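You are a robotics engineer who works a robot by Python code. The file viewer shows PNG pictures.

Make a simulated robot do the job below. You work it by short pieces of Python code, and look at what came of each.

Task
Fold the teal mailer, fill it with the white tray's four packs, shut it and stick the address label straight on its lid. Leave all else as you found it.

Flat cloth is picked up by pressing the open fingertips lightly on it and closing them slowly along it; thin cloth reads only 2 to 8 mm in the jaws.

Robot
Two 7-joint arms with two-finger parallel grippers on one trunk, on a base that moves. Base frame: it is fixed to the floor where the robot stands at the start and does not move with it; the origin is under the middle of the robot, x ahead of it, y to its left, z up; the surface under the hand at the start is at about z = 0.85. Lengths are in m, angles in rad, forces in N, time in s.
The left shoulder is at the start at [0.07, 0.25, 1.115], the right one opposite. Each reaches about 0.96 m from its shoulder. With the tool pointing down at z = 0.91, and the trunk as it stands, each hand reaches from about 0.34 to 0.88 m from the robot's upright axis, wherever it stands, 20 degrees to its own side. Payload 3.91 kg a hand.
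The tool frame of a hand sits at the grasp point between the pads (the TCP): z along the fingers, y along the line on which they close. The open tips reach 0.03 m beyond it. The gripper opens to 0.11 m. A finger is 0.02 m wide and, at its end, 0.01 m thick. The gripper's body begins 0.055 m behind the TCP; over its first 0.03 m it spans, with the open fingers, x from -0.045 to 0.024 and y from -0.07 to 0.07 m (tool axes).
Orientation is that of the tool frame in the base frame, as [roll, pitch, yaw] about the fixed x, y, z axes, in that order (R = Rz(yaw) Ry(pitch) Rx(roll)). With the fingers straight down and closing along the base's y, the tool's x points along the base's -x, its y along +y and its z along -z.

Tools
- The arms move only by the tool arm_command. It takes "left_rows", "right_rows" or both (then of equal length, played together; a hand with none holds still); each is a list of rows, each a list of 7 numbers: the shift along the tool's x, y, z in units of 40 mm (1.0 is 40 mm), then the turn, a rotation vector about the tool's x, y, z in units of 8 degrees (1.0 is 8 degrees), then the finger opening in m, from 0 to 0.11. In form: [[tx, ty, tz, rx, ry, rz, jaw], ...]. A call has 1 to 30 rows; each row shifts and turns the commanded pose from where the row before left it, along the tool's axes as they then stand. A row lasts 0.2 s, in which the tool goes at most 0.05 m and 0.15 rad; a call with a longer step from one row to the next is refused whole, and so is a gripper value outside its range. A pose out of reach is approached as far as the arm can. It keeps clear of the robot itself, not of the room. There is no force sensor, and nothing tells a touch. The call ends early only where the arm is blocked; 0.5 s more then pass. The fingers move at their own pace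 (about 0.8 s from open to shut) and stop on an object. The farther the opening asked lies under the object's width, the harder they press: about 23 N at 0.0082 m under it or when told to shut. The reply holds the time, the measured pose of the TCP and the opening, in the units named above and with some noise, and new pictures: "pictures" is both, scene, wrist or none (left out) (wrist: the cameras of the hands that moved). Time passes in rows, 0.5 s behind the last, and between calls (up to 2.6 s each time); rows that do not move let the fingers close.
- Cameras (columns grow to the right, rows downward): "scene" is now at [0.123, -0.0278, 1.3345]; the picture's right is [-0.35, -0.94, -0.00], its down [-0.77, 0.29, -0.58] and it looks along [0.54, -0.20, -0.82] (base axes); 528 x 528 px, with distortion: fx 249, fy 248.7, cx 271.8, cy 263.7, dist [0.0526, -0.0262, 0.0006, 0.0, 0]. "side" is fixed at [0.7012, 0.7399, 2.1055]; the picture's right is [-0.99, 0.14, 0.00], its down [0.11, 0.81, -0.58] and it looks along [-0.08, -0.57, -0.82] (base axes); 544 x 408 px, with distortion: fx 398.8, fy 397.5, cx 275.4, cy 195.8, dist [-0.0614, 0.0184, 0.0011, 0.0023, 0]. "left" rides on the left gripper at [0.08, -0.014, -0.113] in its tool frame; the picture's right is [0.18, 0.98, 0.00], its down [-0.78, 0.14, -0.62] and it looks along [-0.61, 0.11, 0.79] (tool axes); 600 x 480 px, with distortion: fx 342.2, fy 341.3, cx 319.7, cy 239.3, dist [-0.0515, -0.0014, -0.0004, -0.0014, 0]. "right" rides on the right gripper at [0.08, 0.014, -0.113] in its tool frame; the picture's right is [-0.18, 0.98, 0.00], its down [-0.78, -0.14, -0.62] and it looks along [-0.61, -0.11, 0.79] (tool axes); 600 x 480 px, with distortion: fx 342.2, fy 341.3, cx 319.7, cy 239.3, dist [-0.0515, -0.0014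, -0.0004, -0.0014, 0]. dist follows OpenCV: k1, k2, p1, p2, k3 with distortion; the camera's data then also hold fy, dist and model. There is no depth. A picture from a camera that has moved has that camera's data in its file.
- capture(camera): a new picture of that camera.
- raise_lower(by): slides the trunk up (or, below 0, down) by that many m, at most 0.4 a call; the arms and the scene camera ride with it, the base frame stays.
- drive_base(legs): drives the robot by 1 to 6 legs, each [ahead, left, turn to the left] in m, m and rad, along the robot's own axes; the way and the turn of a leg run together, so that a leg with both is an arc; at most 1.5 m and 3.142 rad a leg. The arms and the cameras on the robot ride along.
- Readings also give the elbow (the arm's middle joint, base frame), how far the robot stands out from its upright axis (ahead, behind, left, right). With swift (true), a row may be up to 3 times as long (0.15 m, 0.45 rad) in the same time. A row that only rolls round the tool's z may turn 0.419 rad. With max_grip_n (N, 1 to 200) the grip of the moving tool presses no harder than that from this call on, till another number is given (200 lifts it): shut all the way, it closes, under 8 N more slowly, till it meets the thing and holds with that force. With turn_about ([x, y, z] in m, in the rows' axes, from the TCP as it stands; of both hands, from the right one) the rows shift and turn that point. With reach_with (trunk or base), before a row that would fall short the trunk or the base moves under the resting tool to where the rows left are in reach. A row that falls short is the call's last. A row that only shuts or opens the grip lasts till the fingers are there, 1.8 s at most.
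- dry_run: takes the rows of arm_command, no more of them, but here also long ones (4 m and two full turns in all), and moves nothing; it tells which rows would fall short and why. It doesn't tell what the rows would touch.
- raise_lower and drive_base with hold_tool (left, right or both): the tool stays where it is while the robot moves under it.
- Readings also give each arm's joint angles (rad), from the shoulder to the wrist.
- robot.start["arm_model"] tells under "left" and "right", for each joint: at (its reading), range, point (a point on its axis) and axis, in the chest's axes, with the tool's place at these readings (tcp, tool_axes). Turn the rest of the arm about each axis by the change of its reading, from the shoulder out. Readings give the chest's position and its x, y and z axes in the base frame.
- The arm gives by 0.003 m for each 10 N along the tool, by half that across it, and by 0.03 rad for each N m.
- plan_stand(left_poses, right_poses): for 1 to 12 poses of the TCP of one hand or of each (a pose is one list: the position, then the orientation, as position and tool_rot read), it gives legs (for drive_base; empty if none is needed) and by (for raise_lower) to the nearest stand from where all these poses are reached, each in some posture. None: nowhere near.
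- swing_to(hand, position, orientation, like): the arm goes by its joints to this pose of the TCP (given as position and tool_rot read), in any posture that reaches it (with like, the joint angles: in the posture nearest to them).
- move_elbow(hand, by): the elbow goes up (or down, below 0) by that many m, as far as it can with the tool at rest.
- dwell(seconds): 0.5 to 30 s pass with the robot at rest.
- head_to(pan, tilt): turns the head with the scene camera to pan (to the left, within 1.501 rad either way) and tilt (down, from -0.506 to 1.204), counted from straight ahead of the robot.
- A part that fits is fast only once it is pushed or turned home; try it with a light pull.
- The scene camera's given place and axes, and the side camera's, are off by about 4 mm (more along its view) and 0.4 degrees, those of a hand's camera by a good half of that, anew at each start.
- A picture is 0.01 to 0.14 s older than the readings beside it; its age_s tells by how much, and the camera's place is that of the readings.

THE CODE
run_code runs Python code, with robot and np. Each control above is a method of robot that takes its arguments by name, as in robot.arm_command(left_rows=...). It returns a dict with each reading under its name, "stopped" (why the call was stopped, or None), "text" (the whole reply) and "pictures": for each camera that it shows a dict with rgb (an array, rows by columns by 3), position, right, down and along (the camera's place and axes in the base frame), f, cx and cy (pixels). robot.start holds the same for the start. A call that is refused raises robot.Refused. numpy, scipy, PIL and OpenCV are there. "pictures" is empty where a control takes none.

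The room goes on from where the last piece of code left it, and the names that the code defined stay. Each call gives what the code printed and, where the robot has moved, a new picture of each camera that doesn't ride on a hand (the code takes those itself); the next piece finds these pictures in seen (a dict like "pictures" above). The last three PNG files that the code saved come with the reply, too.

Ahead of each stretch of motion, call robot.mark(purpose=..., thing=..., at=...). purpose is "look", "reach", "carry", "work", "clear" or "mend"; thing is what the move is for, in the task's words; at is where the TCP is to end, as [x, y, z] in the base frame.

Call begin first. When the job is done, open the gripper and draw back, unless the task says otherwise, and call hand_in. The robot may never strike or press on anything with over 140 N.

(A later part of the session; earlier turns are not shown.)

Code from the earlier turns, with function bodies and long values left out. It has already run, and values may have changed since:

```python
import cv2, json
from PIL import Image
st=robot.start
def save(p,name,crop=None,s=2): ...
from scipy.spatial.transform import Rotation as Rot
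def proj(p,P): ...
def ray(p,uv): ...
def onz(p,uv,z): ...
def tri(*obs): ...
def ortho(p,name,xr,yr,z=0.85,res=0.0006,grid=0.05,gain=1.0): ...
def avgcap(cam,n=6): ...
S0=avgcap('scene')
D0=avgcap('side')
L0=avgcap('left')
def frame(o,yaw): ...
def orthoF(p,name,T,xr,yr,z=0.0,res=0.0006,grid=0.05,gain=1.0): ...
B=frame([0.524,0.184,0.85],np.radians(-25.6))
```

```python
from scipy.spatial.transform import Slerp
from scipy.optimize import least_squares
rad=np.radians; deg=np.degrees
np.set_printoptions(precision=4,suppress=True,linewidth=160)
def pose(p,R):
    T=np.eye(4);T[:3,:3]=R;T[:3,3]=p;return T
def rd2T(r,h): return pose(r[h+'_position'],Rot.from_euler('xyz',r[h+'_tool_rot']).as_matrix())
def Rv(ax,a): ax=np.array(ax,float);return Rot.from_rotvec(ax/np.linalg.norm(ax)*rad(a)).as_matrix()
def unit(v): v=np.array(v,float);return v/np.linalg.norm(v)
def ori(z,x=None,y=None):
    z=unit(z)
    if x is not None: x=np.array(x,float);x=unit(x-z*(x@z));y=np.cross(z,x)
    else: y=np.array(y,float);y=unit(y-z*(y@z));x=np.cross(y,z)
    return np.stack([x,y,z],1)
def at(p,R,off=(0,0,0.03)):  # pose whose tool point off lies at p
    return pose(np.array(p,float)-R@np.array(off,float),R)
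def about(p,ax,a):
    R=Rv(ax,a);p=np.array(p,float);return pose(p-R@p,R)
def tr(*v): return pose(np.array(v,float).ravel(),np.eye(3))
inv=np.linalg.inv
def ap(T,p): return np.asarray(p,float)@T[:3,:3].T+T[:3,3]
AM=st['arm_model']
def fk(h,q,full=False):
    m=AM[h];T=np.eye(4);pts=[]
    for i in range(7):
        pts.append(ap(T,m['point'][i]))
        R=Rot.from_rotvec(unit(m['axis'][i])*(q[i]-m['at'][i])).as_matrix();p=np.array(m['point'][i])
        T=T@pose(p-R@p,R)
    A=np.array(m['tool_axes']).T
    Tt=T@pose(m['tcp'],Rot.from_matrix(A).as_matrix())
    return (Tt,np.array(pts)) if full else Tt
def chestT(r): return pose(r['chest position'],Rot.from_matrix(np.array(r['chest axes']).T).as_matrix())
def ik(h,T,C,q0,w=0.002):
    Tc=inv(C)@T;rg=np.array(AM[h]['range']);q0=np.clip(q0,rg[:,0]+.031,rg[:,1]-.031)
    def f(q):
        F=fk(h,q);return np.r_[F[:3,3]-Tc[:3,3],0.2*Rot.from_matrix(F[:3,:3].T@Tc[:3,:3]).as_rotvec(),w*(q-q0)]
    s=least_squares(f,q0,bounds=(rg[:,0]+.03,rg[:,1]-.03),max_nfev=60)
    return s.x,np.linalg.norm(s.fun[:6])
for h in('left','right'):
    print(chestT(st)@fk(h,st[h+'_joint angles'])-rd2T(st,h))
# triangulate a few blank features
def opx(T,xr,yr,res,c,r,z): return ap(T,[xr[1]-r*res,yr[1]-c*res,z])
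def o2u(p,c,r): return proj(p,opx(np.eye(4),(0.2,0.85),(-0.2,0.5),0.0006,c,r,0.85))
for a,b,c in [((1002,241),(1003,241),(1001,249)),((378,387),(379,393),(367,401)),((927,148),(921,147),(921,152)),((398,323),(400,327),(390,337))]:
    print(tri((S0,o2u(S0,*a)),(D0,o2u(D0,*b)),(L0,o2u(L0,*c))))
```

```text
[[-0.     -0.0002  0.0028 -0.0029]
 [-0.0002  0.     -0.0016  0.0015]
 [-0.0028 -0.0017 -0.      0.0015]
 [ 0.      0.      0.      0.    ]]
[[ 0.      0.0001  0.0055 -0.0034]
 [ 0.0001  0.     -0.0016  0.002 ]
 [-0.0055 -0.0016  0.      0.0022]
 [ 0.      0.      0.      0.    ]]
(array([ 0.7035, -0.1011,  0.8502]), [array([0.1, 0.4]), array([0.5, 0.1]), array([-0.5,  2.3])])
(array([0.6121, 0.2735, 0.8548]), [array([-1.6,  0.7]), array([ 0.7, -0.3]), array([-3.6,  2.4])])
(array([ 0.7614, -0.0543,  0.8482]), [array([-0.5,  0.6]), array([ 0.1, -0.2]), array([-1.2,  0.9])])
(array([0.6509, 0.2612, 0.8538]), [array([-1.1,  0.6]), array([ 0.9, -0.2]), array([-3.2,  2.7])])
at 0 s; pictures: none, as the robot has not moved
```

```python
TY=rad(-20.2)
TT=frame([0.329,0.056,0.85],TY)
B0=frame([0.524,0.184,0.85],rad(-25.6))
c=ap(inv(TT),B0[:3,3]);print(c)
B1=TT@tr(0.056,c[1]-0.015,0)
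def interp(Ta,Tb,s):
    R=Ta[:3,:3]@Rot.from_rotvec(s*Rot.from_matrix(Ta[:3,:3].T@Tb[:3,:3]).as_rotvec()).as_matrix()
    return pose(Ta[:3,3]*(1-s)+Tb[:3,3]*s,R)
def track(h,keys,C,q,verbose=False):
    rg=np.array(AM[h]['range']);mid=rg.mean(1);T=C@fk(h,q);out=[]
    for name,K in keys:
        n=int(max(np.linalg.norm(K[:3,3]-T[:3,3])/0.06,Rot.from_matrix(T[:3,:3].T@K[:3,:3]).magnitude()/0.25))+1
        e=0
        for i in range(n):
            x=(q-mid)/(rg[:,1]-mid)
            q,ee=ik(h,interp(T,K,(i+1)/n),C,q-0.25*x**5);e=max(e,ee)
        T=K;m=np.minimum(q-rg[:,0],rg[:,1]-q)
        el=ap(C,fk(h,q,True)[1][3])
        out.append((name,e,m.min(),m.argmin()))
        if verbose: print('%-10s err %.4f q %s elbowB %s'%(name,e,np.round(q,2),np.round(ap(inv(B1),el),2)))
    return out
DOWN=ori([0,0,-1],x=[-1,0,0])
def mir(T):
    M=np.diag([1,-1,1,1.]);return M@T@M
def keysets(pinchx=1):
    Lp=at([-0.135,-0.09,0.003],ori([np.cos(rad(15)),-np.sin(rad(15)),0],x=[0,pinchx,0]))
    fw=lambda a:about([-0.081,0,0.003],[0,1,0],a)
    Lk=[('pre',B0@tr(-0.06,0,0)@Lp),('pinch',B0@Lp),('pull',B1@tr(0,0,0.05)@Lp),('down',B1@Lp),('fw60',B1@fw(60)@Lp),('fw120',B1@fw(120)@Lp),
        ('pin30',B1@at([0,0.07,0.003],Rv([0,1,0],-30)@DOWN)),('pin0',B1@at([0,0.07,0.003],DOWN))]
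    Ru=ori([-0.2,np.cos(rad(30)),-0.5],x=[0,0,1])
    side=[('earF',at([-0.095,-0.175,0.035],DOWN)),('earB',at([0.095,-0.175,0.035],ori([0.2,0.8,-0.6],x=[0,0,1]))),
          ('earB2',at([0.03,-0.11,0.035],ori([0.4,0.6,-0.6],x=[0,0,1]))),
          ('under',at([-0.06,-0.19,-0.015],Rv([0,1,0],-60)@DOWN)),('up',at([-0.03,-0.135,0.13],Rv([0,1,0],-20)@DOWN)),('roll',at([0,-0.12,0.02],DOWN))]
    Rk=[('under',B1@at([0.22,-0.10,0.01],Ru)),('b90',B1@at([0.09,-0.10,0.10],Ru)),('b120',B1@at([0.06,-0.10,0.06],Ru))]+[(n,B1@T) for n,T in side]
    Rk+=[('pinR',B1@at([0,-0.06,0.003],DOWN)),('green',at([0.29,-0.39,0.86],Rv([0,0,1],70)@DOWN)),('yellow',at([0.39,-0.40,0.86],Rv([0,0,1],-35)@DOWN))]
    Lk+=[(n,B1@mir(T)) for n,T in side]
    return Lk,Rk
for d,yo,up in[(0.46,-0.08,0.1)]:
    C=frame(ap(TT,[-d,c[1]+yo,1.1144+up-0.85]),TY)
    for px in(1,-1):
        Lk,Rk=keysets(px);print('left',px)
        track('left',Lk,C,np.array(st['left_joint angles']),True)
    print('right');track('right',Rk,C,np.array(st['right_joint angles']),True)
```

```text
[0.1388 0.1875 0.    ]
left 1
pre        err 0.0002 q [ 0.99  0.34 -2.31  2.11 -0.93 -1.82  0.36] elbowB [-0.14  0.31  0.14]
pinch      err 0.0000 q [ 1.    0.4  -2.18  2.03 -0.89 -1.63  0.38] elbowB [-0.14  0.33  0.15]
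pull       err 0.0000 q [ 0.8   0.32 -2.04  2.17 -0.98 -1.81  0.06] elbowB [-0.18  0.29  0.09]
down       err 0.0000 q [ 0.7   0.35 -2.02  2.05 -1.06 -1.72  0.13] elbowB [-0.21  0.3   0.07]
fw60       err 0.0000 q [ 0.72  0.34 -1.27  2.31  0.36 -1.76 -0.14] elbowB [-0.19  0.3   0.08]
fw120      err 0.0000 q [ 0.9   0.25 -1.01  1.61  1.51 -1.84 -0.26] elbowB [-0.13  0.27  0.13]
pin30      err 0.0000 q [ 0.67  0.63 -1.09  2.16  0.42 -1.65  1.18] elbowB [-0.23  0.41  0.11]
pin0       err 0.0000 q [ 0.83  0.55 -1.02  1.88  1.   -1.84  1.08] elbowB [-0.18  0.38  0.14]
earF       err 0.0000 q [ 0.81  0.95 -1.03  2.24  1.17 -1.74  1.15] elbowB [-0.26  0.5   0.2 ]
earB       err 0.0000 q [ 0.63  0.92 -0.75  1.61  1.86 -1.03  2.05] elbowB [-0.29  0.5   0.17]
earB2      err 0.0000 q [ 0.44  0.95 -0.72  2.05  1.19 -0.81  2.89] elbowB [-0.33  0.5   0.15]
under      err 0.0000 q [ 0.35  1.08 -1.26  2.35 -0.43 -1.22  1.57] elbowB [-0.37  0.53  0.17]
up         err 0.0000 q [ 0.97  0.82 -0.98  2.31  1.   -1.82  1.22] elbowB [-0.21  0.47  0.21]
roll       err 0.0000 q [ 0.95  0.71 -1.13  1.93  1.14 -1.73  1.08] elbowB [-0.19  0.43  0.19]
left -1
pre        err 0.0012 q [-0.42  0.26 -0.73  2.11 -1.51 -0.4   2.97] elbowB [-0.59  0.28  0.  ]
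pinch      err 0.0000 q [-0.29  0.21 -0.69  2.03 -1.31 -0.37  2.83] elbowB [-0.55  0.26 -0.02]
pull       err 0.0000 q [-0.48  0.11 -0.81  2.17 -1.48 -0.5   2.74] elbowB [-0.62  0.21  0.  ]
down       err 0.0021 q [-0.35  0.23 -0.91  2.05 -1.58 -0.65  2.97] elbowB [-0.57  0.26 -0.01]
fw60       err 0.0000 q [-0.03 -0.19 -0.68  2.31 -0.25 -1.82  2.  ] elbowB [-0.44  0.1  -0.03]
fw120      err 0.0038 q [ 0.8   0.18 -0.86  1.61  1.38 -1.98  2.86] elbowB [-0.16  0.24  0.1 ]
pin30      err 0.0000 q [ 1.2   0.71 -1.68  2.16  0.61 -1.42  1.57] elbowB [-0.16  0.43  0.25]
pin0       err 0.0000 q [ 1.25  0.65 -1.55  1.88  1.27 -1.49  1.25] elbowB [-0.14  0.41  0.26]
earF       err 0.0000 q [ 1.26  1.02 -1.56  2.24  1.29 -1.48  1.24] elbowB [-0.23  0.52  0.29]
earB       err 0.0000 q [ 0.96  1.04 -1.25  1.61  2.14 -0.82  1.93] elbowB [-0.27  0.52  0.24]
earB2      err 0.0001 q [ 0.63  1.04 -0.98  2.05  1.21 -0.67  2.97] elbowB [-0.31  0.52  0.2 ]
under      err 0.0000 q [ 0.5   1.1  -1.42  2.35 -0.43 -1.25  1.64] elbowB [-0.35  0.53  0.19]
up         err 0.0000 q [ 1.07  0.86 -1.1   2.31  1.04 -1.75  1.27] elbowB [-0.2   0.48  0.24]
roll       err 0.0000 q [ 1.03  0.74 -1.23  1.93  1.19 -1.67  1.11] elbowB [-0.18  0.44  0.21]
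right
under      err 0.1990 q [-1.12  2.54  0.57  1.68  0.29  0.46 -2.12] elbowB [-0.14 -0.53  0.5 ]
b90        err 0.1584 q [-1.12  2.54  0.63  1.77  0.26  0.57 -2.07] elbowB [-0.14 -0.53  0.5 ]
b120       err 0.0916 q [-1.12  2.54  0.57  1.85  0.34  0.51 -2.2 ] elbowB [-0.14 -0.53  0.5 ]
earF       err 0.0808 q [-1.12  2.54  0.76  2.26 -1.62  0.79 -1.62] elbowB [-0.14 -0.53  0.5 ]
earB       err 0.0518 q [-1.12  2.54  0.44  1.84  0.82  0.32 -2.44] elbowB [-0.14 -0.53  0.5 ]
earB2      err 0.0707 q [-1.12  2.54  0.54  2.04  1.61  0.09 -2.97] elbowB [-0.14 -0.53  0.5 ]
under      err 0.1760 q [-1.12  2.54  0.14  2.3  -0.78 -0.77 -2.97] elbowB [-0.14 -0.54  0.49]
up         err 0.1576 q [-1.12  2.54  1.03  2.26 -1.84  1.01 -1.45] elbowB [-0.14 -0.53  0.5 ]
roll       err 0.1097 q [-1.12  2.54  0.78  2.09 -1.5   0.67 -1.82] elbowB [-0.14 -0.53  0.5 ]
pinR       err 0.1590 q [-1.12  2.54  0.8   2.12 -1.53  0.59 -1.77] elbowB [-0.14 -0.53  0.5 ]
green      err 0.1230 q [-1.01  2.54 -0.24  1.5  -2.83 -0.5  -2.49] elbowB [-0.16 -0.54  0.52]
yellow     err 0.0769 q [-1.12  2.54 -0.08  1.28 -2.83 -0.57 -0.59] elbowB [-0.15 -0.54  0.49]
at 0 s; pictures: none, as the robot has not moved
```

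```python
Lk,Rk=keysets(1)
Rk+=[('label',at([0.325,-0.60,0.935],ori([np.cos(TY),np.sin(TY),-0.2],x=Rot.from_euler('z',TY).apply([0,1,0])))),('lab2',B1@at([-0.03,-0.03,0.1],ori([1,0,-0.3],x=[0,1,0])))]
for q0 in ([0.8,1.0,-1.0,2.1,1.2,-1.7,1.15],[0.8,1.0,-1.0,2.1,-1.95,1.7,-2.0]):
    print(q0);track('right',Rk,C,np.array(q0),True)
```

```text
[0.8, 1.0, -1.0, 2.1, 1.2, -1.7, 1.15]
under      err 0.0000 q [ 1.07  0.15 -0.83  0.51  1.84 -1.49  1.44] elbowB [-0.09 -0.36  0.19]
b90        err 0.0000 q [ 0.85  0.49 -0.81  1.45  1.86 -1.34  1.97] elbowB [-0.17 -0.49  0.14]
b120       err 0.0000 q [ 0.76  0.52 -0.82  1.51  1.84 -1.29  1.94] elbowB [-0.2  -0.5   0.12]
earF       err 0.0000 q [ 1.09  0.65 -1.37  2.17  1.2  -1.7   1.46] elbowB [-0.15 -0.54  0.22]
earB       err 0.0000 q [ 0.78  0.78 -0.99  1.69  1.68 -0.86  2.32] elbowB [-0.23 -0.58  0.16]
earB2      err 0.0001 q [ 0.36  0.49 -0.6   2.05  0.81 -1.14  2.97] elbowB [-0.31 -0.49  0.04]
under      err 0.0000 q [ 0.53  0.71 -1.46  2.28 -0.44 -1.54  1.5 ] elbowB [-0.29 -0.56  0.09]
up         err 0.0000 q [ 1.03  0.45 -1.09  2.19  0.89 -1.98  1.4 ] elbowB [-0.13 -0.47  0.18]
roll       err 0.0000 q [ 1.    0.42 -1.21  1.82  1.09 -1.78  1.25] elbowB [-0.13 -0.46  0.17]
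pinR       err 0.0000 q [ 1.05  0.29 -1.31  1.71  1.09 -1.72  1.32] elbowB [-0.11 -0.41  0.18]
green      err 0.0000 q [ 1.18  1.19 -1.39  1.45  1.45 -1.37 -1.32] elbowB [-0.29 -0.68  0.31]
yellow     err 0.0000 q [ 1.22  0.92 -1.34  1.1   1.41 -1.44  0.42] elbowB [-0.21 -0.62  0.28]
label      err 0.0000 q [ 0.2   1.1  -0.17  1.16  2.47 -0.29  0.18] elbowB [-0.39 -0.67  0.19]
lab2       err 0.0000 q [ 0.28  0.12 -1.14  2.14  2.32  1.52 -0.6 ] elbowB [-0.33 -0.34 -0.02]
[0.8, 1.0, -1.0, 2.1, -1.95, 1.7, -2.0]
under      err 0.0000 q [ 1.08  0.16 -0.88  0.51 -1.25  1.48 -1.7 ] elbowB [-0.09 -0.36  0.19]
b90        err 0.0000 q [ 0.89  0.52 -0.89  1.45 -1.22  1.29 -1.19] elbowB [-0.17 -0.5   0.15]
b120       err 0.0000 q [ 0.81  0.56 -0.91  1.51 -1.24  1.23 -1.22] elbowB [-0.19 -0.51  0.14]
earF       err 0.0000 q [ 1.16  0.66 -1.45  2.17 -1.91  1.64 -1.66] elbowB [-0.15 -0.54  0.24]
earB       err 0.0000 q [ 0.87  0.82 -1.12  1.69 -1.39  0.78 -0.84] elbowB [-0.23 -0.59  0.19]
earB2      err 0.0000 q [ 0.66  0.73 -1.01  2.05 -2.3   0.86  0.12] elbowB [-0.25 -0.57  0.13]
under      err 0.0253 q [ 1.59  0.15 -2.54  2.27 -2.83  1.74 -0.54] elbowB [-0.05 -0.36  0.36]
up         err 0.0000 q [ 1.94  0.45 -2.04  2.19 -1.84  1.19 -1.36] elbowB [-0.1  -0.47  0.49]
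roll       err 0.0000 q [ 1.65  0.4  -2.01  1.82 -1.59  1.16 -1.73] elbowB [-0.07 -0.45  0.39]
pinR       err 0.0000 q [ 1.58  0.26 -1.96  1.71 -1.61  1.18 -1.68] elbowB [-0.06 -0.4   0.36]
green      err 0.1627 q [ 1.81  1.16 -2.54  1.8  -2.63  0.63 -2.97] elbowB [-0.28 -0.67  0.39]
yellow     err 0.1407 q [ 1.47  0.92 -1.79  1.1  -1.49  1.28 -2.71] elbowB [-0.19 -0.62  0.34]
label      err 0.0001 q [ 0.2   1.1  -0.18  1.16 -0.66  0.29 -2.97] elbowB [-0.39 -0.67  0.19]
lab2       err 0.0016 q [ 1.11  0.2  -1.83  2.14 -0.23 -1.98 -2.97] elbowB [-0.1  -0.37  0.19]
at 0 s; pictures: none, as the robot has not moved
```

```python
CMD={};JAW={'left':0.11,'right':0.11};LAST=[st]
def sync(r,hs=('left','right')):
    for h in hs: CMD[h]=rd2T(r,h)
    LAST[0]=r
def dist(a,b): return np.linalg.norm(a[:3,3]-b[:3,3]),Rot.from_matrix(a[:3,:3].T@b[:3,:3]).magnitude()
def dense(h,wps,start=None):
    # wps: list of (T, jaw or None, blend 0..0.5, speed factor)
    W=[(CMD[h] if start is None else start,JAW[h],0,1)]
    for w in wps:
        w=(w,) if isinstance(w,np.ndarray) else tuple(w)
        w=w+(None,0.0,1.0)[len(w)-1:]
        W.append((w[0],W[-1][1] if w[1] is None else w[1],w[2],w[3]))
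    out=[(W[0][0],W[0][1],W[1][3])]
    def mix(a,b,s): return (interp(a[0],b[0],s),a[1]*(1-s)+b[1]*s)
    for i in range(1,len(W)):
        a,b=W[i-1],W[i]
        for s in np.linspace(a[2],1-b[2],9)[1:]: out.append(mix(a,b,s)+(b[3],))
        if b[2]>0 and i+1<len(W):
            p,q=mix(a,b,1-b[2]),mix(b,W[i+1],b[2])
            for s in np.linspace(0,1,11)[1:]: out.append(mix(mix(p,b,s),mix(b,q,s),s)+(b[3]*(1-s)+W[i+1][3]*s,))
    return out
def cost(D,v=0.046,w=0.138):
    c=[0]
    for a,b in zip(D[:-1],D[1:]):
        d,t=dist(a[0],b[0]);c.append(c[-1]+max(d/v/b[2],t/w/min(1,b[2]*1.5),abs(a[1]-b[1])/0.028,1e-6))
    return np.array(c)
def sample(D,n):
    c=cost(D);wt=np.ones(n)
    if n>=4: wt[0]=wt[-1]=0.5
    s=np.cumsum(wt)/wt.sum()*c[-1];out=[]
    for x in s:
        i=int(np.clip(np.searchsorted(c,x),1,len(c)-1));f=np.clip((x-c[i-1])/(c[i]-c[i-1]),0,1)
        out.append((interp(D[i-1][0],D[i][0],f),D[i-1][1]*(1-f)+D[i][1]*f))
    return out
def torows(T,S):
    rows=[]
    for P,j in S:
        d=inv(T)@P;rows.append([float(x) for x in np.r_[d[:3,3]/0.04,Rot.from_matrix(d[:3,:3]).as_rotvec()/rad(8),np.clip(j,0,0.11)]]);T=P
    return rows
def plan(left=None,right=None):
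    Ds={h:dense(h,w) for h,w in(('left',left),('right',right)) if w}
    n=max(int(np.ceil(cost(D)[-1])) for D in Ds.values());n=n+1 if n>=3 else max(n,1)
    return {h:sample(D,n) for h,D in Ds.items()}
def dry(left=None,right=None):
    S=plan(left,right);n=len(next(iter(S.values())))
    idx=sorted(set(np.round(np.linspace(0,n-1,min(n,30))).astype(int)))
    r=robot.dry_run(**{h+'_rows':torows(CMD[h],[s[i] for i in idx]) for h,s in S.items()})
    print('dry n=%d:'%n,r['text'][:900]);return r
def report(r,hs):
    for h in hs:
        M=rd2T(r,h);d=M[:3,3]-CMD[h][:3,3]
        print(h,'tipB',np.round(ap(inv(B),ap(M,[0,0,0.03])),4),'errB mm',np.round(B[:3,:3].T@d*1000,1),'rot',np.round(deg(B[:3,:3].T@Rot.from_matrix(M[:3,:3]@CMD[h][:3,:3].T).as_rotvec()),1),'open',r[h+'_opening'],'q',np.round(r[h+'_joint angles'],2))
def go(left=None,right=None,hold=0,**kw):
    S=plan(left,right)
    for h in S: S[h]+= [S[h][-1]]*hold
    n=len(next(iter(S.values())));k=int(np.ceil(n/30));m=int(np.ceil(n/k))
    for i in range(0,n,m):
        r=robot.arm_command(**{h+'_rows':torows(CMD[h],s[i:i+m]) for h,s in S.items()},**kw);LAST[0]=r
        for h,s in S.items(): CMD[h],JAW[h]=s[i:i+m][-1]
        if r['stopped']:
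            print('STOPPED',r['text']);report(r,S);sync(r,S);raise RuntimeError('stopped')
    print('rows',n,'t',r['time']);report(r,S);return r
def mark(p,thing,T): robot.mark(purpose=p,thing=thing,at=[float(x) for x in (T[:3,3] if np.ndim(T)==2 else T)])
B=B0.copy()
goal=ap(TT,[-0.45,c[1]-0.085,0]);th=TY
V=np.array([[np.sin(th),-(1-np.cos(th))],[1-np.cos(th),np.sin(th)]])/th
v=np.linalg.solve(V,goal[:2]);print(goal,v)
mark('reach','teal mailer',ap(B0,[-0.165,-0.09,0.003]))
r=robot.raise_lower(by=0.12)
r=robot.drive_base(legs=[[float(v[0]),float(v[1]),float(th)]]);print(r['text'])
r=robot.head_to(pan=0.05,tilt=0.95);sync(r);print(r['text'])
```

```text
[-0.0579  0.3075  0.85  ] [-0.1116  0.2941]
time: 4.8
left_position: [0.5232, 0.1003, 1.2712]
left_tool_rot: [3.14, -0.001, 2.792]
left_opening: 0.1099
left_joint angles: [1.733, 0.183, -1.185, 1.293, 1.618, -2.011, 1.154]
left_elbow: [0.477, 0.4363, 1.3061]
right_position: [0.1329, -0.2363, 1.186]
right_tool_rot: [3.137, -0.002, 2.794]
right_opening: 0.1102
right_joint angles: [0.368, 1.909, -0.112, 2.215, -1.154, 1.59, -2.576]
right_elbow: [-0.2386, -0.2986, 1.3643]
trunk travel left (down, up): [-0.669, 0.271]
robot x, y, heading: [-0.0592, 0.3066, -0.351]
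stands out: [0.672, 0.29, 0.385, 0.714]
chest position: [-0.0571, 0.3035, 1.2334]
chest axes: [[0.9395, -0.3425, -0.0033], [0.3425, 0.9395, 0.0017], [0.0025, -0.0028, 1.0]]
head pan, tilt: [-0.356, 0.951]
time: 6.0
left_position: [0.5231, 0.1005, 1.2713]
left_tool_rot: [3.14, -0.001, 2.792]
left_opening: 0.1099
left_joint angles: [1.733, 0.183, -1.185, 1.295, 1.618, -2.011, 1.154]
left_elbow: [0.477, 0.4363, 1.3061]
right_position: [0.1328, -0.2362, 1.1863]
right_tool_rot: [3.137, -0.002, 2.794]
right_opening: 0.1102
right_joint angles: [0.368, 1.911, -0.112, 2.215, -1.154, 1.59, -2.574]
right_elbow: [-0.2386, -0.2986, 1.3643]
trunk travel left (down, up): [-0.669, 0.271]
robot x, y, heading: [-0.0592, 0.3065, -0.351]
stands out: [0.671, 0.29, 0.385, 0.714]
chest position: [-0.0572, 0.3035, 1.2334]
chest axes: [[0.9395, -0.3426, -0.0032], [0.3426, 0.9395, 0.0017], [0.0025, -0.0027, 1.0]]
head pan, tilt: [0.051, 0.951]
at 6 s; pictures: scene, side
```

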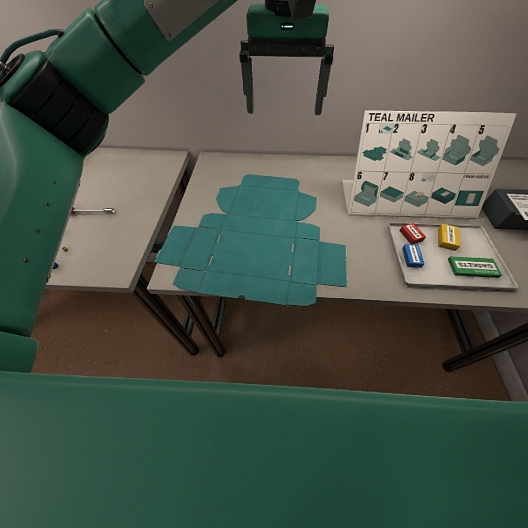

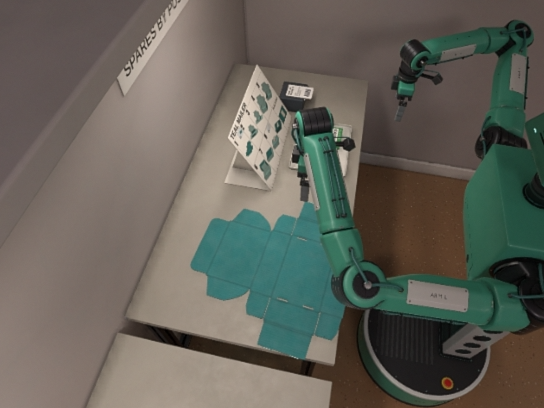

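```python
HZ=0.0015
def panels(A=None,Bx=None):
    # A: fold angles in degrees (positive = folded inward); s=+1 left (L), -1 right (R)
    A=dict(A or {});g=lambda k:A.get(k,0.0);Bx=B if Bx is None else Bx
    P={};TS={}
    def add(n,T,pts): P[n]=ap(T,[[x,y,HZ] for x,y in pts]);TS[n]=T
    add('base',Bx,[(-.081,-.125),(.081,-.125),(.081,.125),(-.081,.125)])
    F=Bx@about([-.081,0,HZ],[0,1,0],g('F'));add('F',F,[(-.081,-.122),(-.156,-.122),(-.156,-.01),(-.146,0),(-.156,.01),(-.156,.122),(-.081,.122)])
    K=Bx@about([.081,0,HZ],[0,-1,0],g('K'));add('K',K,[(.081,-.122),(.156,-.122),(.156,.122),(.081,.122)])
    Ld=K@about([.156,0,HZ],[0,-1,0],g('lid'));add('lid',Ld,[(.156,-.114),(.315,-.114),(.315,.114),(.156,.114)])
    Tk=Ld@about([.315,0,HZ],[0,-1,0],g('tuck'));add('tuck',Tk,[(.315,-.110),(.368,-.110),(.379,-.105),(.383,-.095),(.383,.095),(.379,.105),(.368,.110),(.315,.110)])
    for s,n in((1,'L'),(-1,'R')):
        for W,w,sx in((F,'F',-1),(K,'K',1)):
            add('e'+w+n,W@about([0,s*.122,HZ],[s,0,0],g('e'+w+n)),[(sx*x,s*y) for x,y in[(.085,.122),(.085,.199),(.139,.199),(.150,.177),(.153,.122)]])
        O=Bx@about([0,s*.125,HZ],[s,0,0],g('o'+n));add('o'+n,O,[(-.081,s*.125),(.081,s*.125),(.081,s*.2),(-.081,s*.2)])
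        Sx=O@about([0,s*.2,HZ],[s,0,0],g('i'+n)/2)
        I=Sx@about([0,s*.2062,HZ],[s,0,0],g('i'+n)/2);add('i'+n,I,[(-.078,s*.2062),(.078,s*.2062),(.075,s*.279),(-.075,s*.279)])
        add('d'+n,Ld@about([0,s*.114,HZ],[s,0,0],g('d'+n)),[(x,s*y) for x,y in[(.159,.114),(.162,.127),(.17,.141),(.185,.155),(.205,.169),(.228,.18),(.286,.18),(.309,.114)]])
        for sx in(1,-1): add('slot%s%d'%(n,sx),Bx,[(sx*.026,s*.1165),(sx*.061,s*.1165),(sx*.061,s*.1215),(sx*.026,s*.1215)])
    return P,TS
def overlay(p,name,A=None,Bx=None,crop=None,s=3,gain=1.3,extra=None,only=None,rot=False):
    im=p['rgb'];crop=crop or (0,0,im.shape[1],im.shape[0])
    im=cv2.resize(im[crop[1]:crop[3],crop[0]:crop[2]],None,fx=s,fy=s,interpolation=cv2.INTER_CUBIC)
    im=np.clip(im*gain,0,255).astype(np.uint8).copy()
    polys=[v for k,v in panels(A,Bx)[0].items() if only is None or k in only] if A is not None else []
    for poly,col in [(v,(255,60,60)) for v in polys]+[(v,(255,255,0)) for v in (extra or [])]:
        poly=np.array(poly)
        for a,b in zip(poly,np.roll(poly,-1,0)):
            uv=proj(p,np.linspace(a,b,8))
            ok=uv[:,0]>-5000;uv=((uv-crop[:2]+0.5)*s-0.5)
            if ok.sum()>1: cv2.polylines(im,[np.round(uv[ok]*8).astype(np.int32)],False,col,1,cv2.LINE_AA,3)
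    if rot: im=im[::-1,::-1].copy()
    if name: Image.fromarray(im).save(name)
    return im
S1=avgcap('scene');D1=avgcap('side');L1=avgcap('left')
overlay(S1,'a.png',{},crop=(140,160,370,320),s=5)
overlay(D1,'b.png',{},crop=(180,190,360,370),s=5)
overlay(L1,'c.png',{},crop=(0,0,600,300),s=2,gain=1.1)
```

```text
at 6 s; pictures: a.png, b.png, c.png
```

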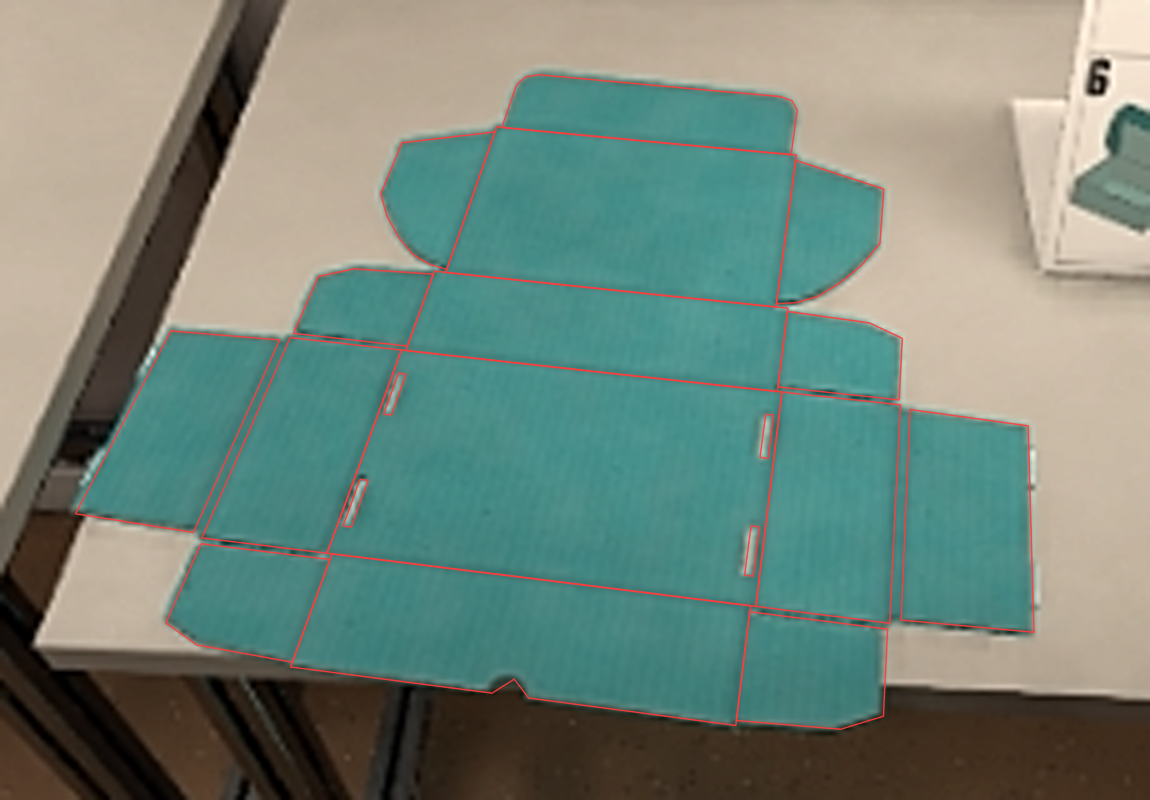

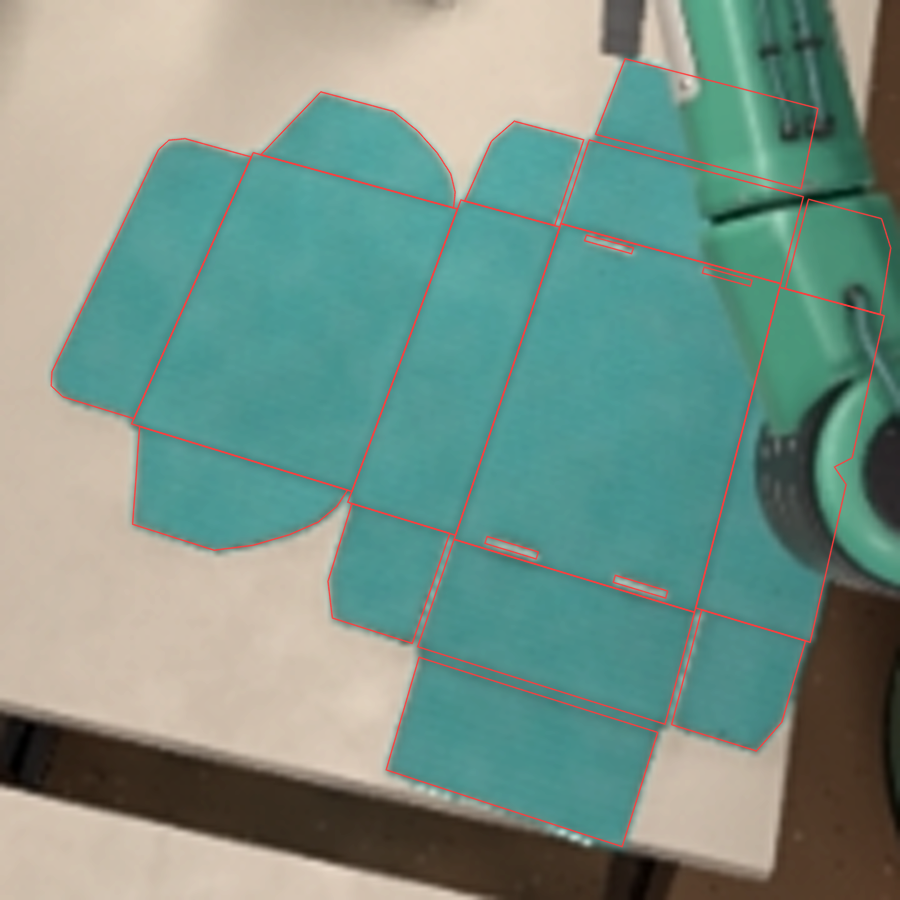

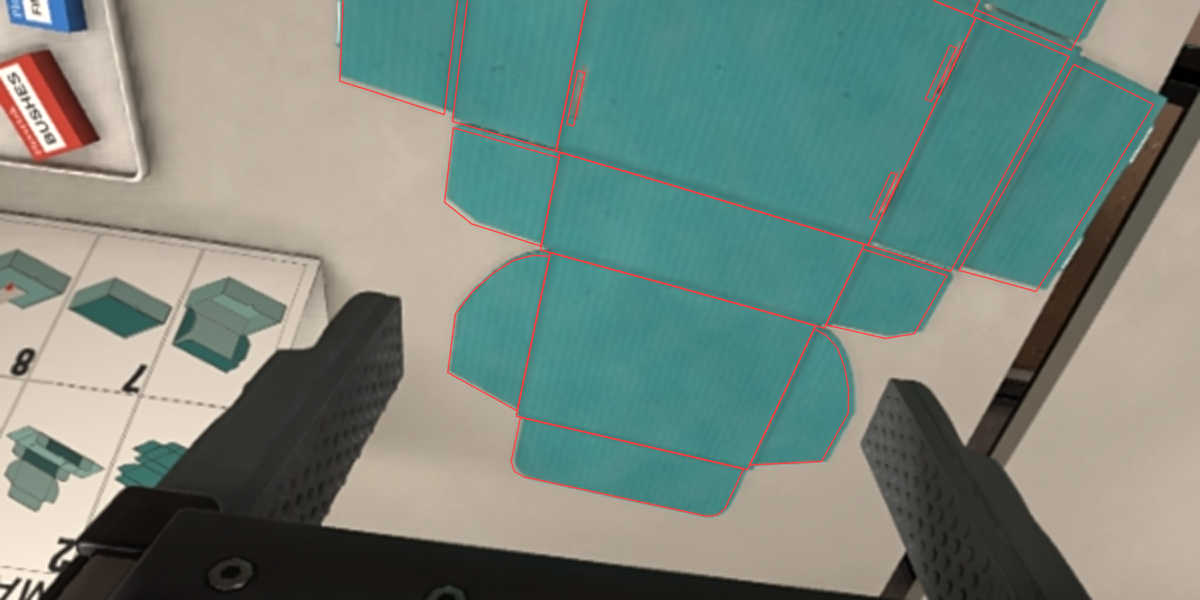

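```python
Rp=ori([np.cos(rad(15)),-np.sin(rad(15)),0],x=[0,1,0])
Lp=at([-0.137,-0.095,0.002],Rp)
pre=B0@tr(-0.05,0.012,0)@Lp
mid=B0@at([-0.17,-0.07,0.09],Rv([0,1,0],20)@Rp)
fw=lambda a:about([-0.081,0,HZ],[0,1,0],a)
dry(left=[(mid,0.05,0.4),(pre,0.04),(B0@Lp,),(B1@tr(0,0,0.05)@Lp,),(B1@Lp,)]+[(B1@fw(a)@Lp,) for a in(30,60,90,120)]);
```

```text
dry n=39: every row is in reach
at 6 s; pictures: scene, side
```

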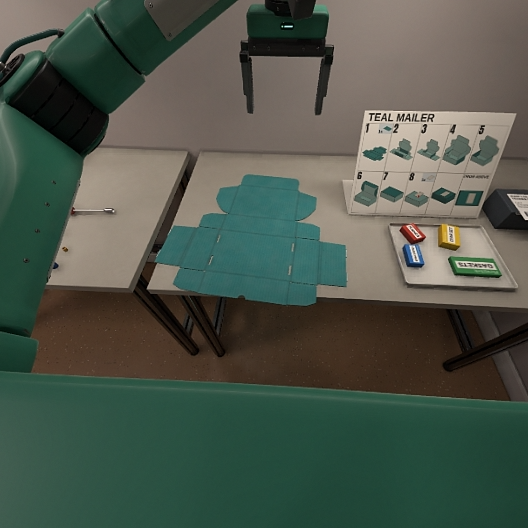

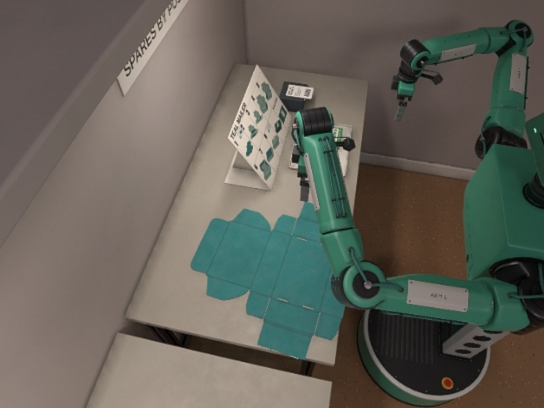

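```python
def elb(r,h): return np.round(ap(inv(B),r[h+'_elbow']),3)
mark('reach','teal mailer front wall',B0@Lp)
r=go(left=[(mid,0.045)]);print(elb(r,'left'))
L2=avgcap('left',3)
overlay(L2,'a.png',{},s=2,gain=1.1)
```

```text
rows 17 t 10.8
left tipB [-0.1704 -0.0705  0.0912] errB mm [-0.4 -0.5  1.3] rot [-0.3  0.2  0. ] open 0.0455 q [ 1.59  0.11 -2.52  2.45 -0.16 -1.87  0.88]
[-0.141  0.188  0.375]
at 11 s; pictures: scene, side, a.png
```

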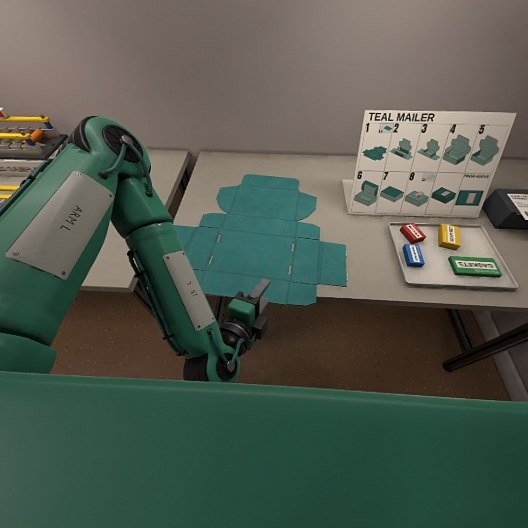

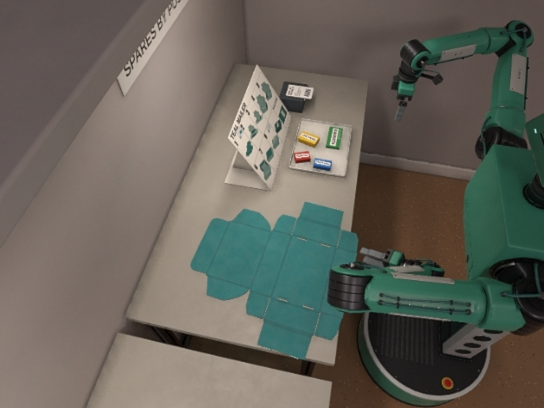

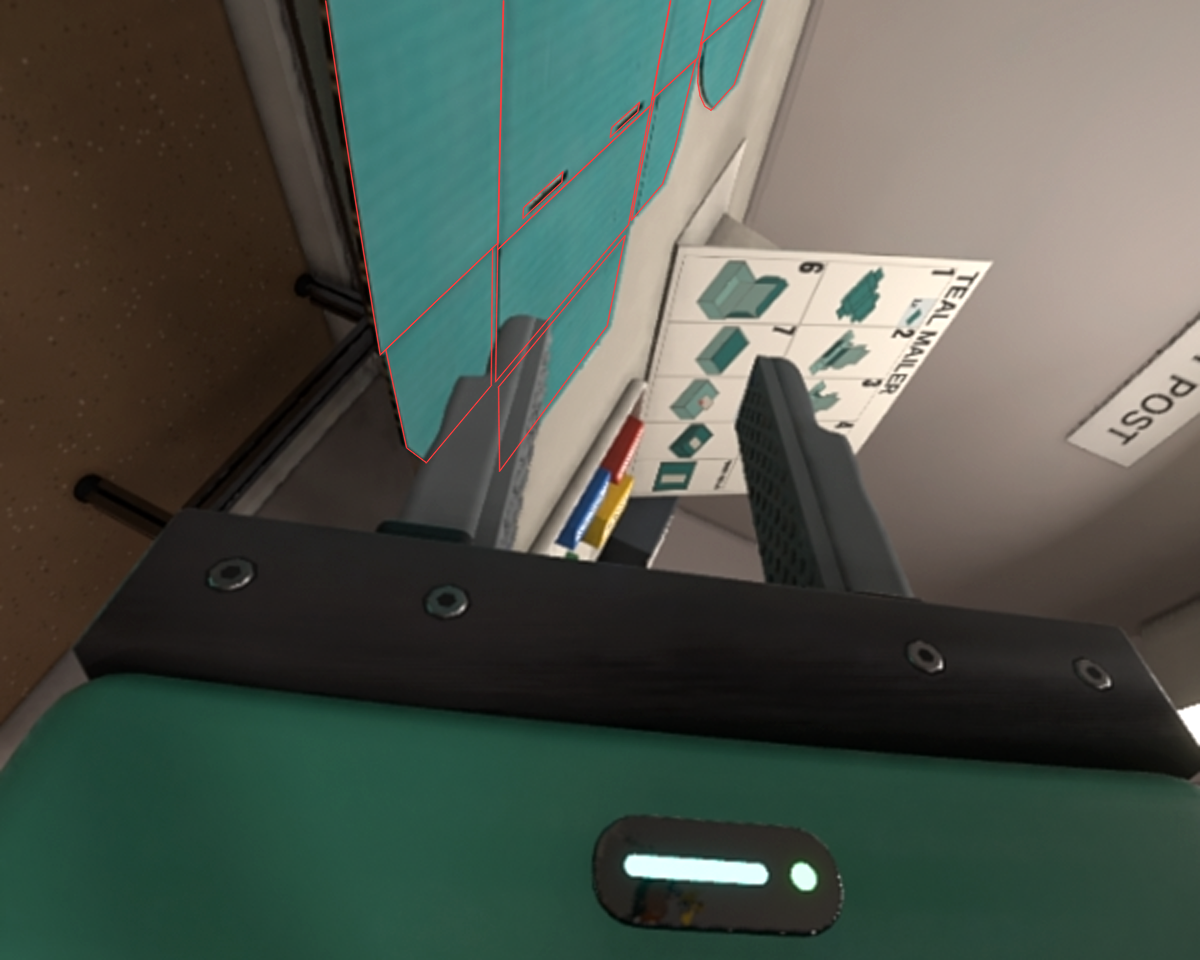

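```python
r=go(left=[(B0@tr(-0.045,0.012,0)@Lp,0.035,0.4),(B0@Lp,0.03,0,0.5)]);print(elb(r,'left'))
L3=avgcap('left',3)
def fingers(T,j):
    out=[]
    for s in(1,-1):
        out.append(ap(T,[[-.01,s*j/2,-.03],[-.01,s*j/2,.03],[.01,s*j/2,.03],[.01,s*j/2,-.03]]))
        out.append(ap(T,[[-.01,s*(j/2+.01),.03],[-.01,s*j/2,.03],[.01,s*j/2,.03],[.01,s*(j/2+.01),.03]]))
    return out
overlay(L3,'a.png',{},crop=(150,0,500,320),s=3,gain=1.5,extra=fingers(rd2T(r,'left'),r['left_opening']))
```

```text
rows 6 t 12.5
left tipB [-0.1389 -0.096   0.0032] errB mm [-1.9 -1.   1.2] rot [ 0.1  0.1 -0. ] open 0.0297 q [ 1.14  0.23 -2.44  2.01 -0.76 -1.85  0.56]
[-0.19   0.228  0.208]
at 12 s; pictures: scene, side, a.png
```

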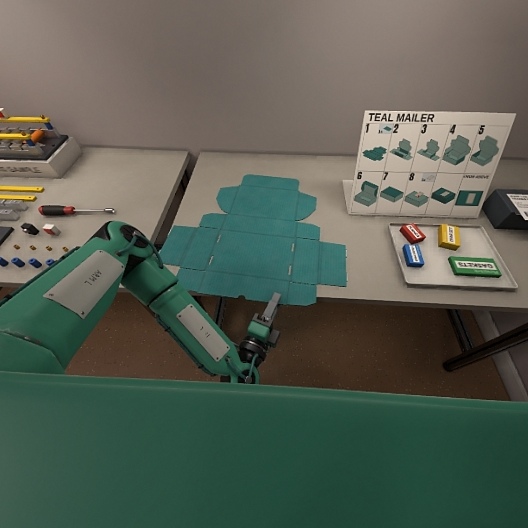

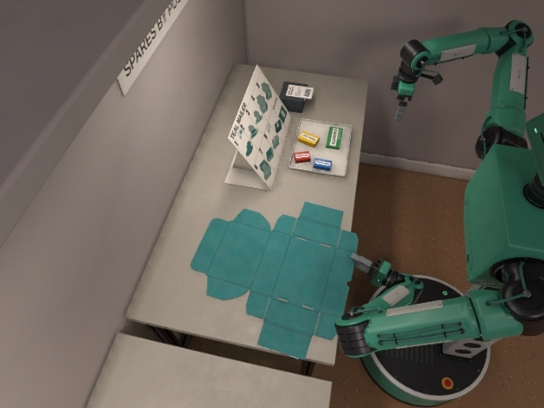

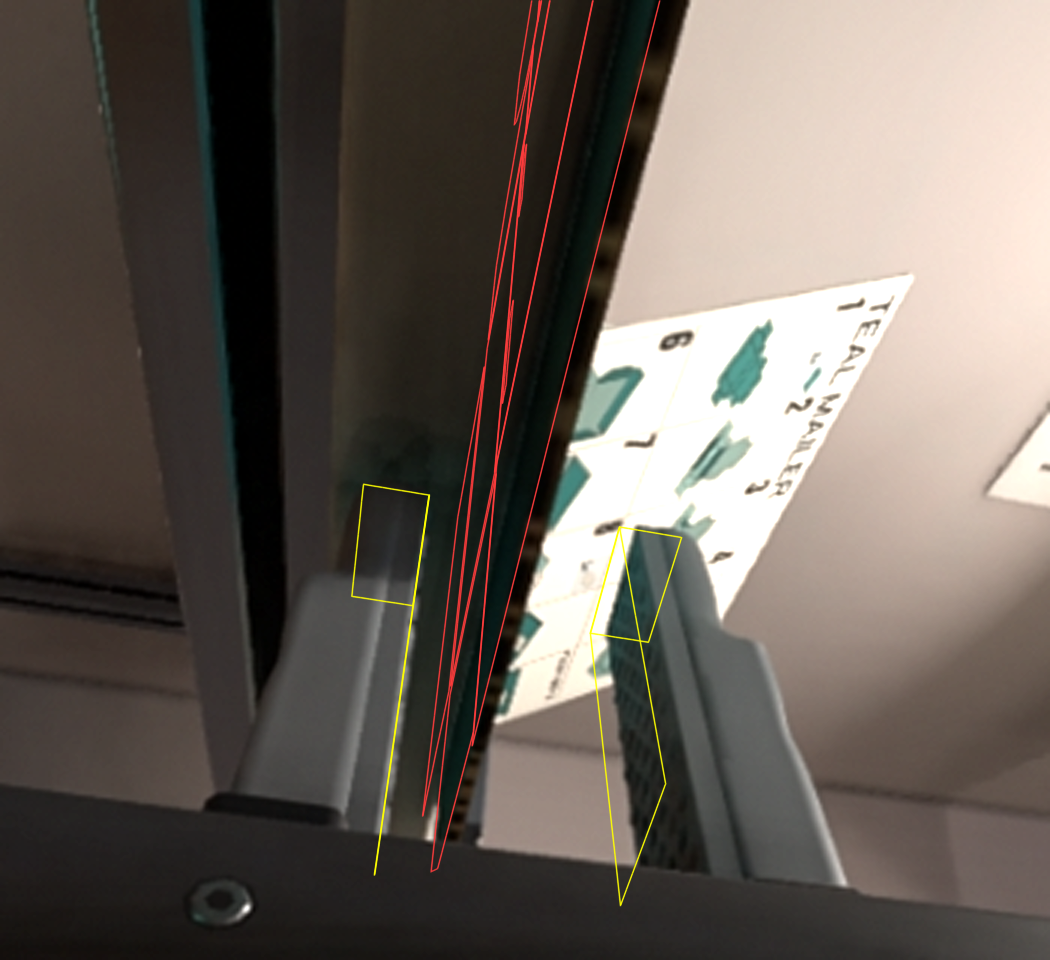

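```python
lift=B1@about([0,0.22,0],[1,0,0],-14)@Lp
mark('work','teal mailer: draw to the edge and tilt up',lift)
r=go(left=[(CMD['left'],0.0)]);
r=go(left=[(lift,0.0,0,0.35)])
Gp=inv(Lp)   # box frame from tool
Bn=rd2T(r,'left')@Gp
S=avgcap('scene',3);D=avgcap('side',3)
overlay(S,'a.png',{},Bn,crop=(130,160,390,350),s=4)
overlay(D,'b.png',{},Bn,crop=(190,170,410,380),s=4)
```

```text
rows 2 t 13.2
left tipB [-0.1392 -0.0959  0.0036] errB mm [-2.2 -0.9  1.7] rot [-0.   0.1 -0. ] open 0.003 q [ 1.14  0.23 -2.44  2.01 -0.76 -1.85  0.56]
rows 8 t 15.3
left tipB [-0.2112 -0.119   0.0785] errB mm [-1.8  1.4  0.4] rot [ 0.3  0.2 -0. ] open 0.003 q [ 0.72  0.36 -2.03  2.2  -1.13 -1.79  0.24]
at 15 s; pictures: scene, side, a.png, b.png
```

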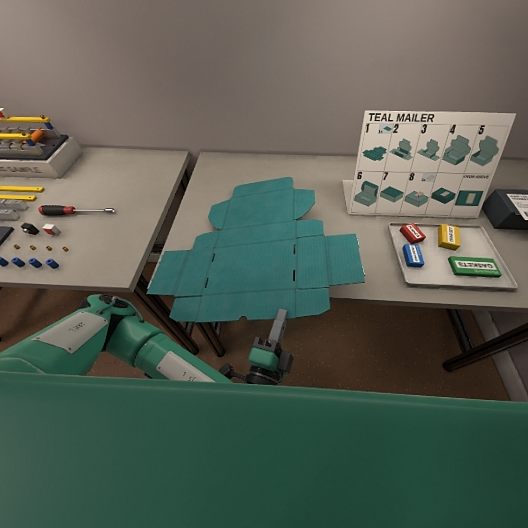

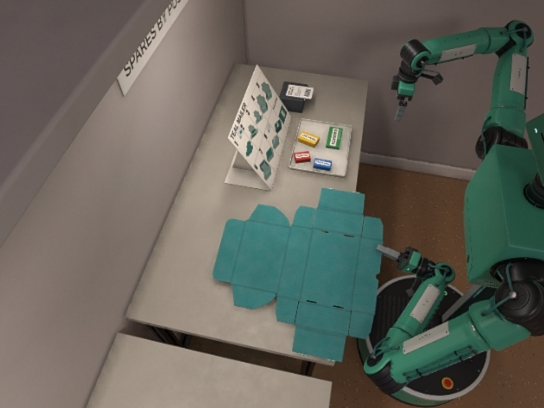

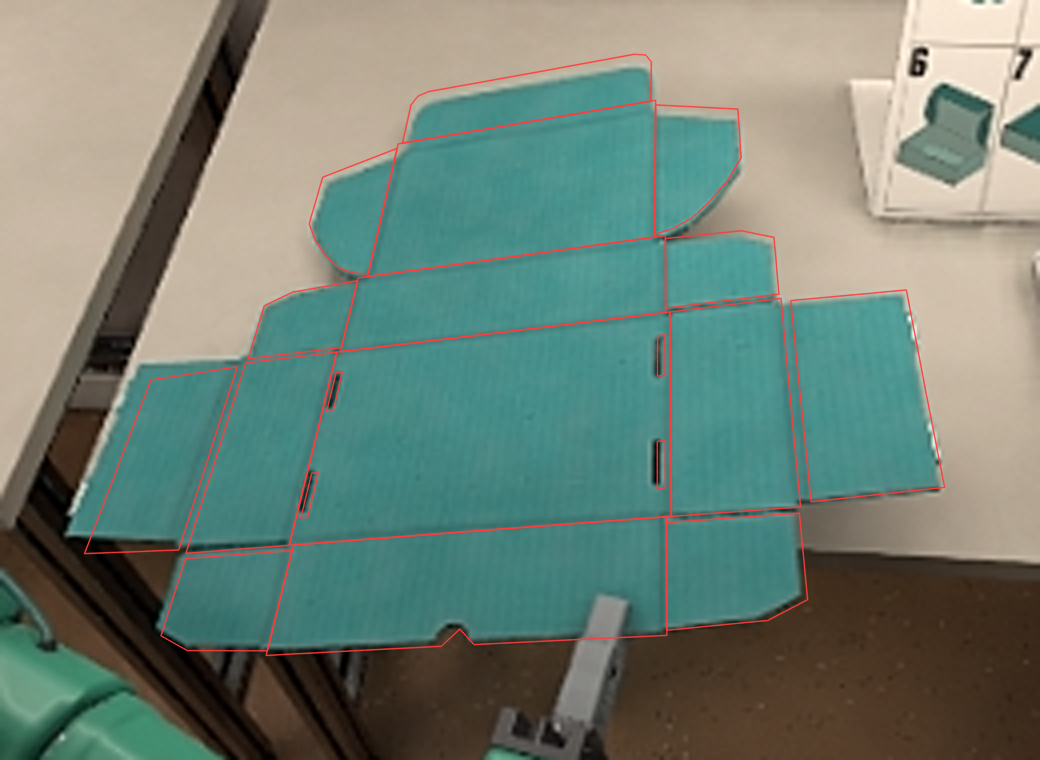

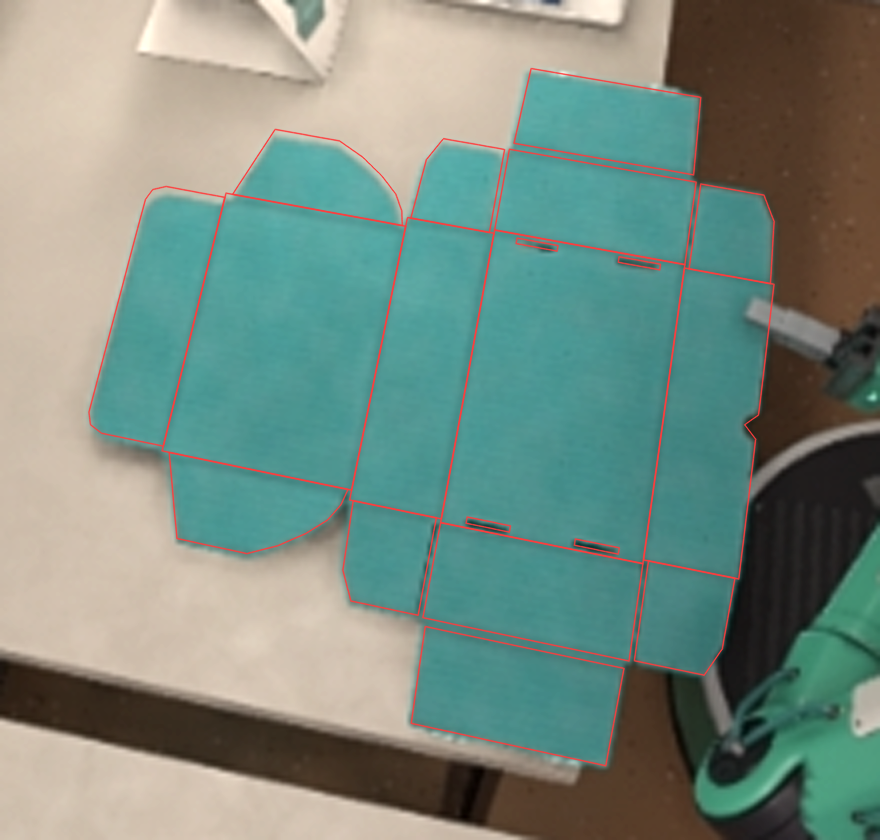

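```python
B=B1.copy()
save(S1,'a.png',(335,100,528,300),6); save(D,'b.png',(215,55,365,200),7)
C=chestT(r)
def Ru(el,yaw): return ori([np.sin(rad(yaw))*np.cos(rad(el)),np.cos(rad(yaw))*np.cos(rad(el)),-np.sin(rad(el))],x=[0,0,1])
ks=[('hov',B@at([0.08,-0.30,0.24],Ru(35,5))),('u0',B@at([0.20,-0.21,0.04],Ru(30,5))),('u1',B@at([0.21,-0.14,0.014],Ru(30,5))),('u2',B@at([0.17,-0.10,0.06],Ru(5,0))),('u3',B@at([0.10,-0.10,0.07],Ru(20,-5))),('u4',B@at([0.06,-0.10,0.06],Ru(25,-5)))]
track('right',ks,C,np.array([0.8,1.0,-1.0,2.1,1.2,-1.7,1.15]),True);
```

```text
hov        err 0.0000 q [ 0.93  1.01 -0.75  1.74  2.04 -1.27  2.21] elbowB [-0.25 -0.65  0.26]
u0         err 0.0000 q [ 0.85  0.56 -0.84  1.15  1.92 -1.17  1.8 ] elbowB [-0.17 -0.52  0.17]
u1         err 0.0000 q [ 0.86  0.43 -0.87  1.07  1.85 -1.11  1.81] elbowB [-0.15 -0.47  0.15]
u2         err 0.0000 q [ 0.7   0.34 -0.65  1.09  2.12 -1.21  1.58] elbowB [-0.18 -0.44  0.1 ]
u3         err 0.0000 q [ 0.69  0.49 -0.76  1.44  1.92 -1.16  1.87] elbowB [-0.2  -0.5   0.12]
u4         err 0.0000 q [ 0.65  0.56 -0.8   1.6   1.82 -1.11  1.98] elbowB [-0.22 -0.52  0.12]
at 15 s; pictures: a.png, b.png
```

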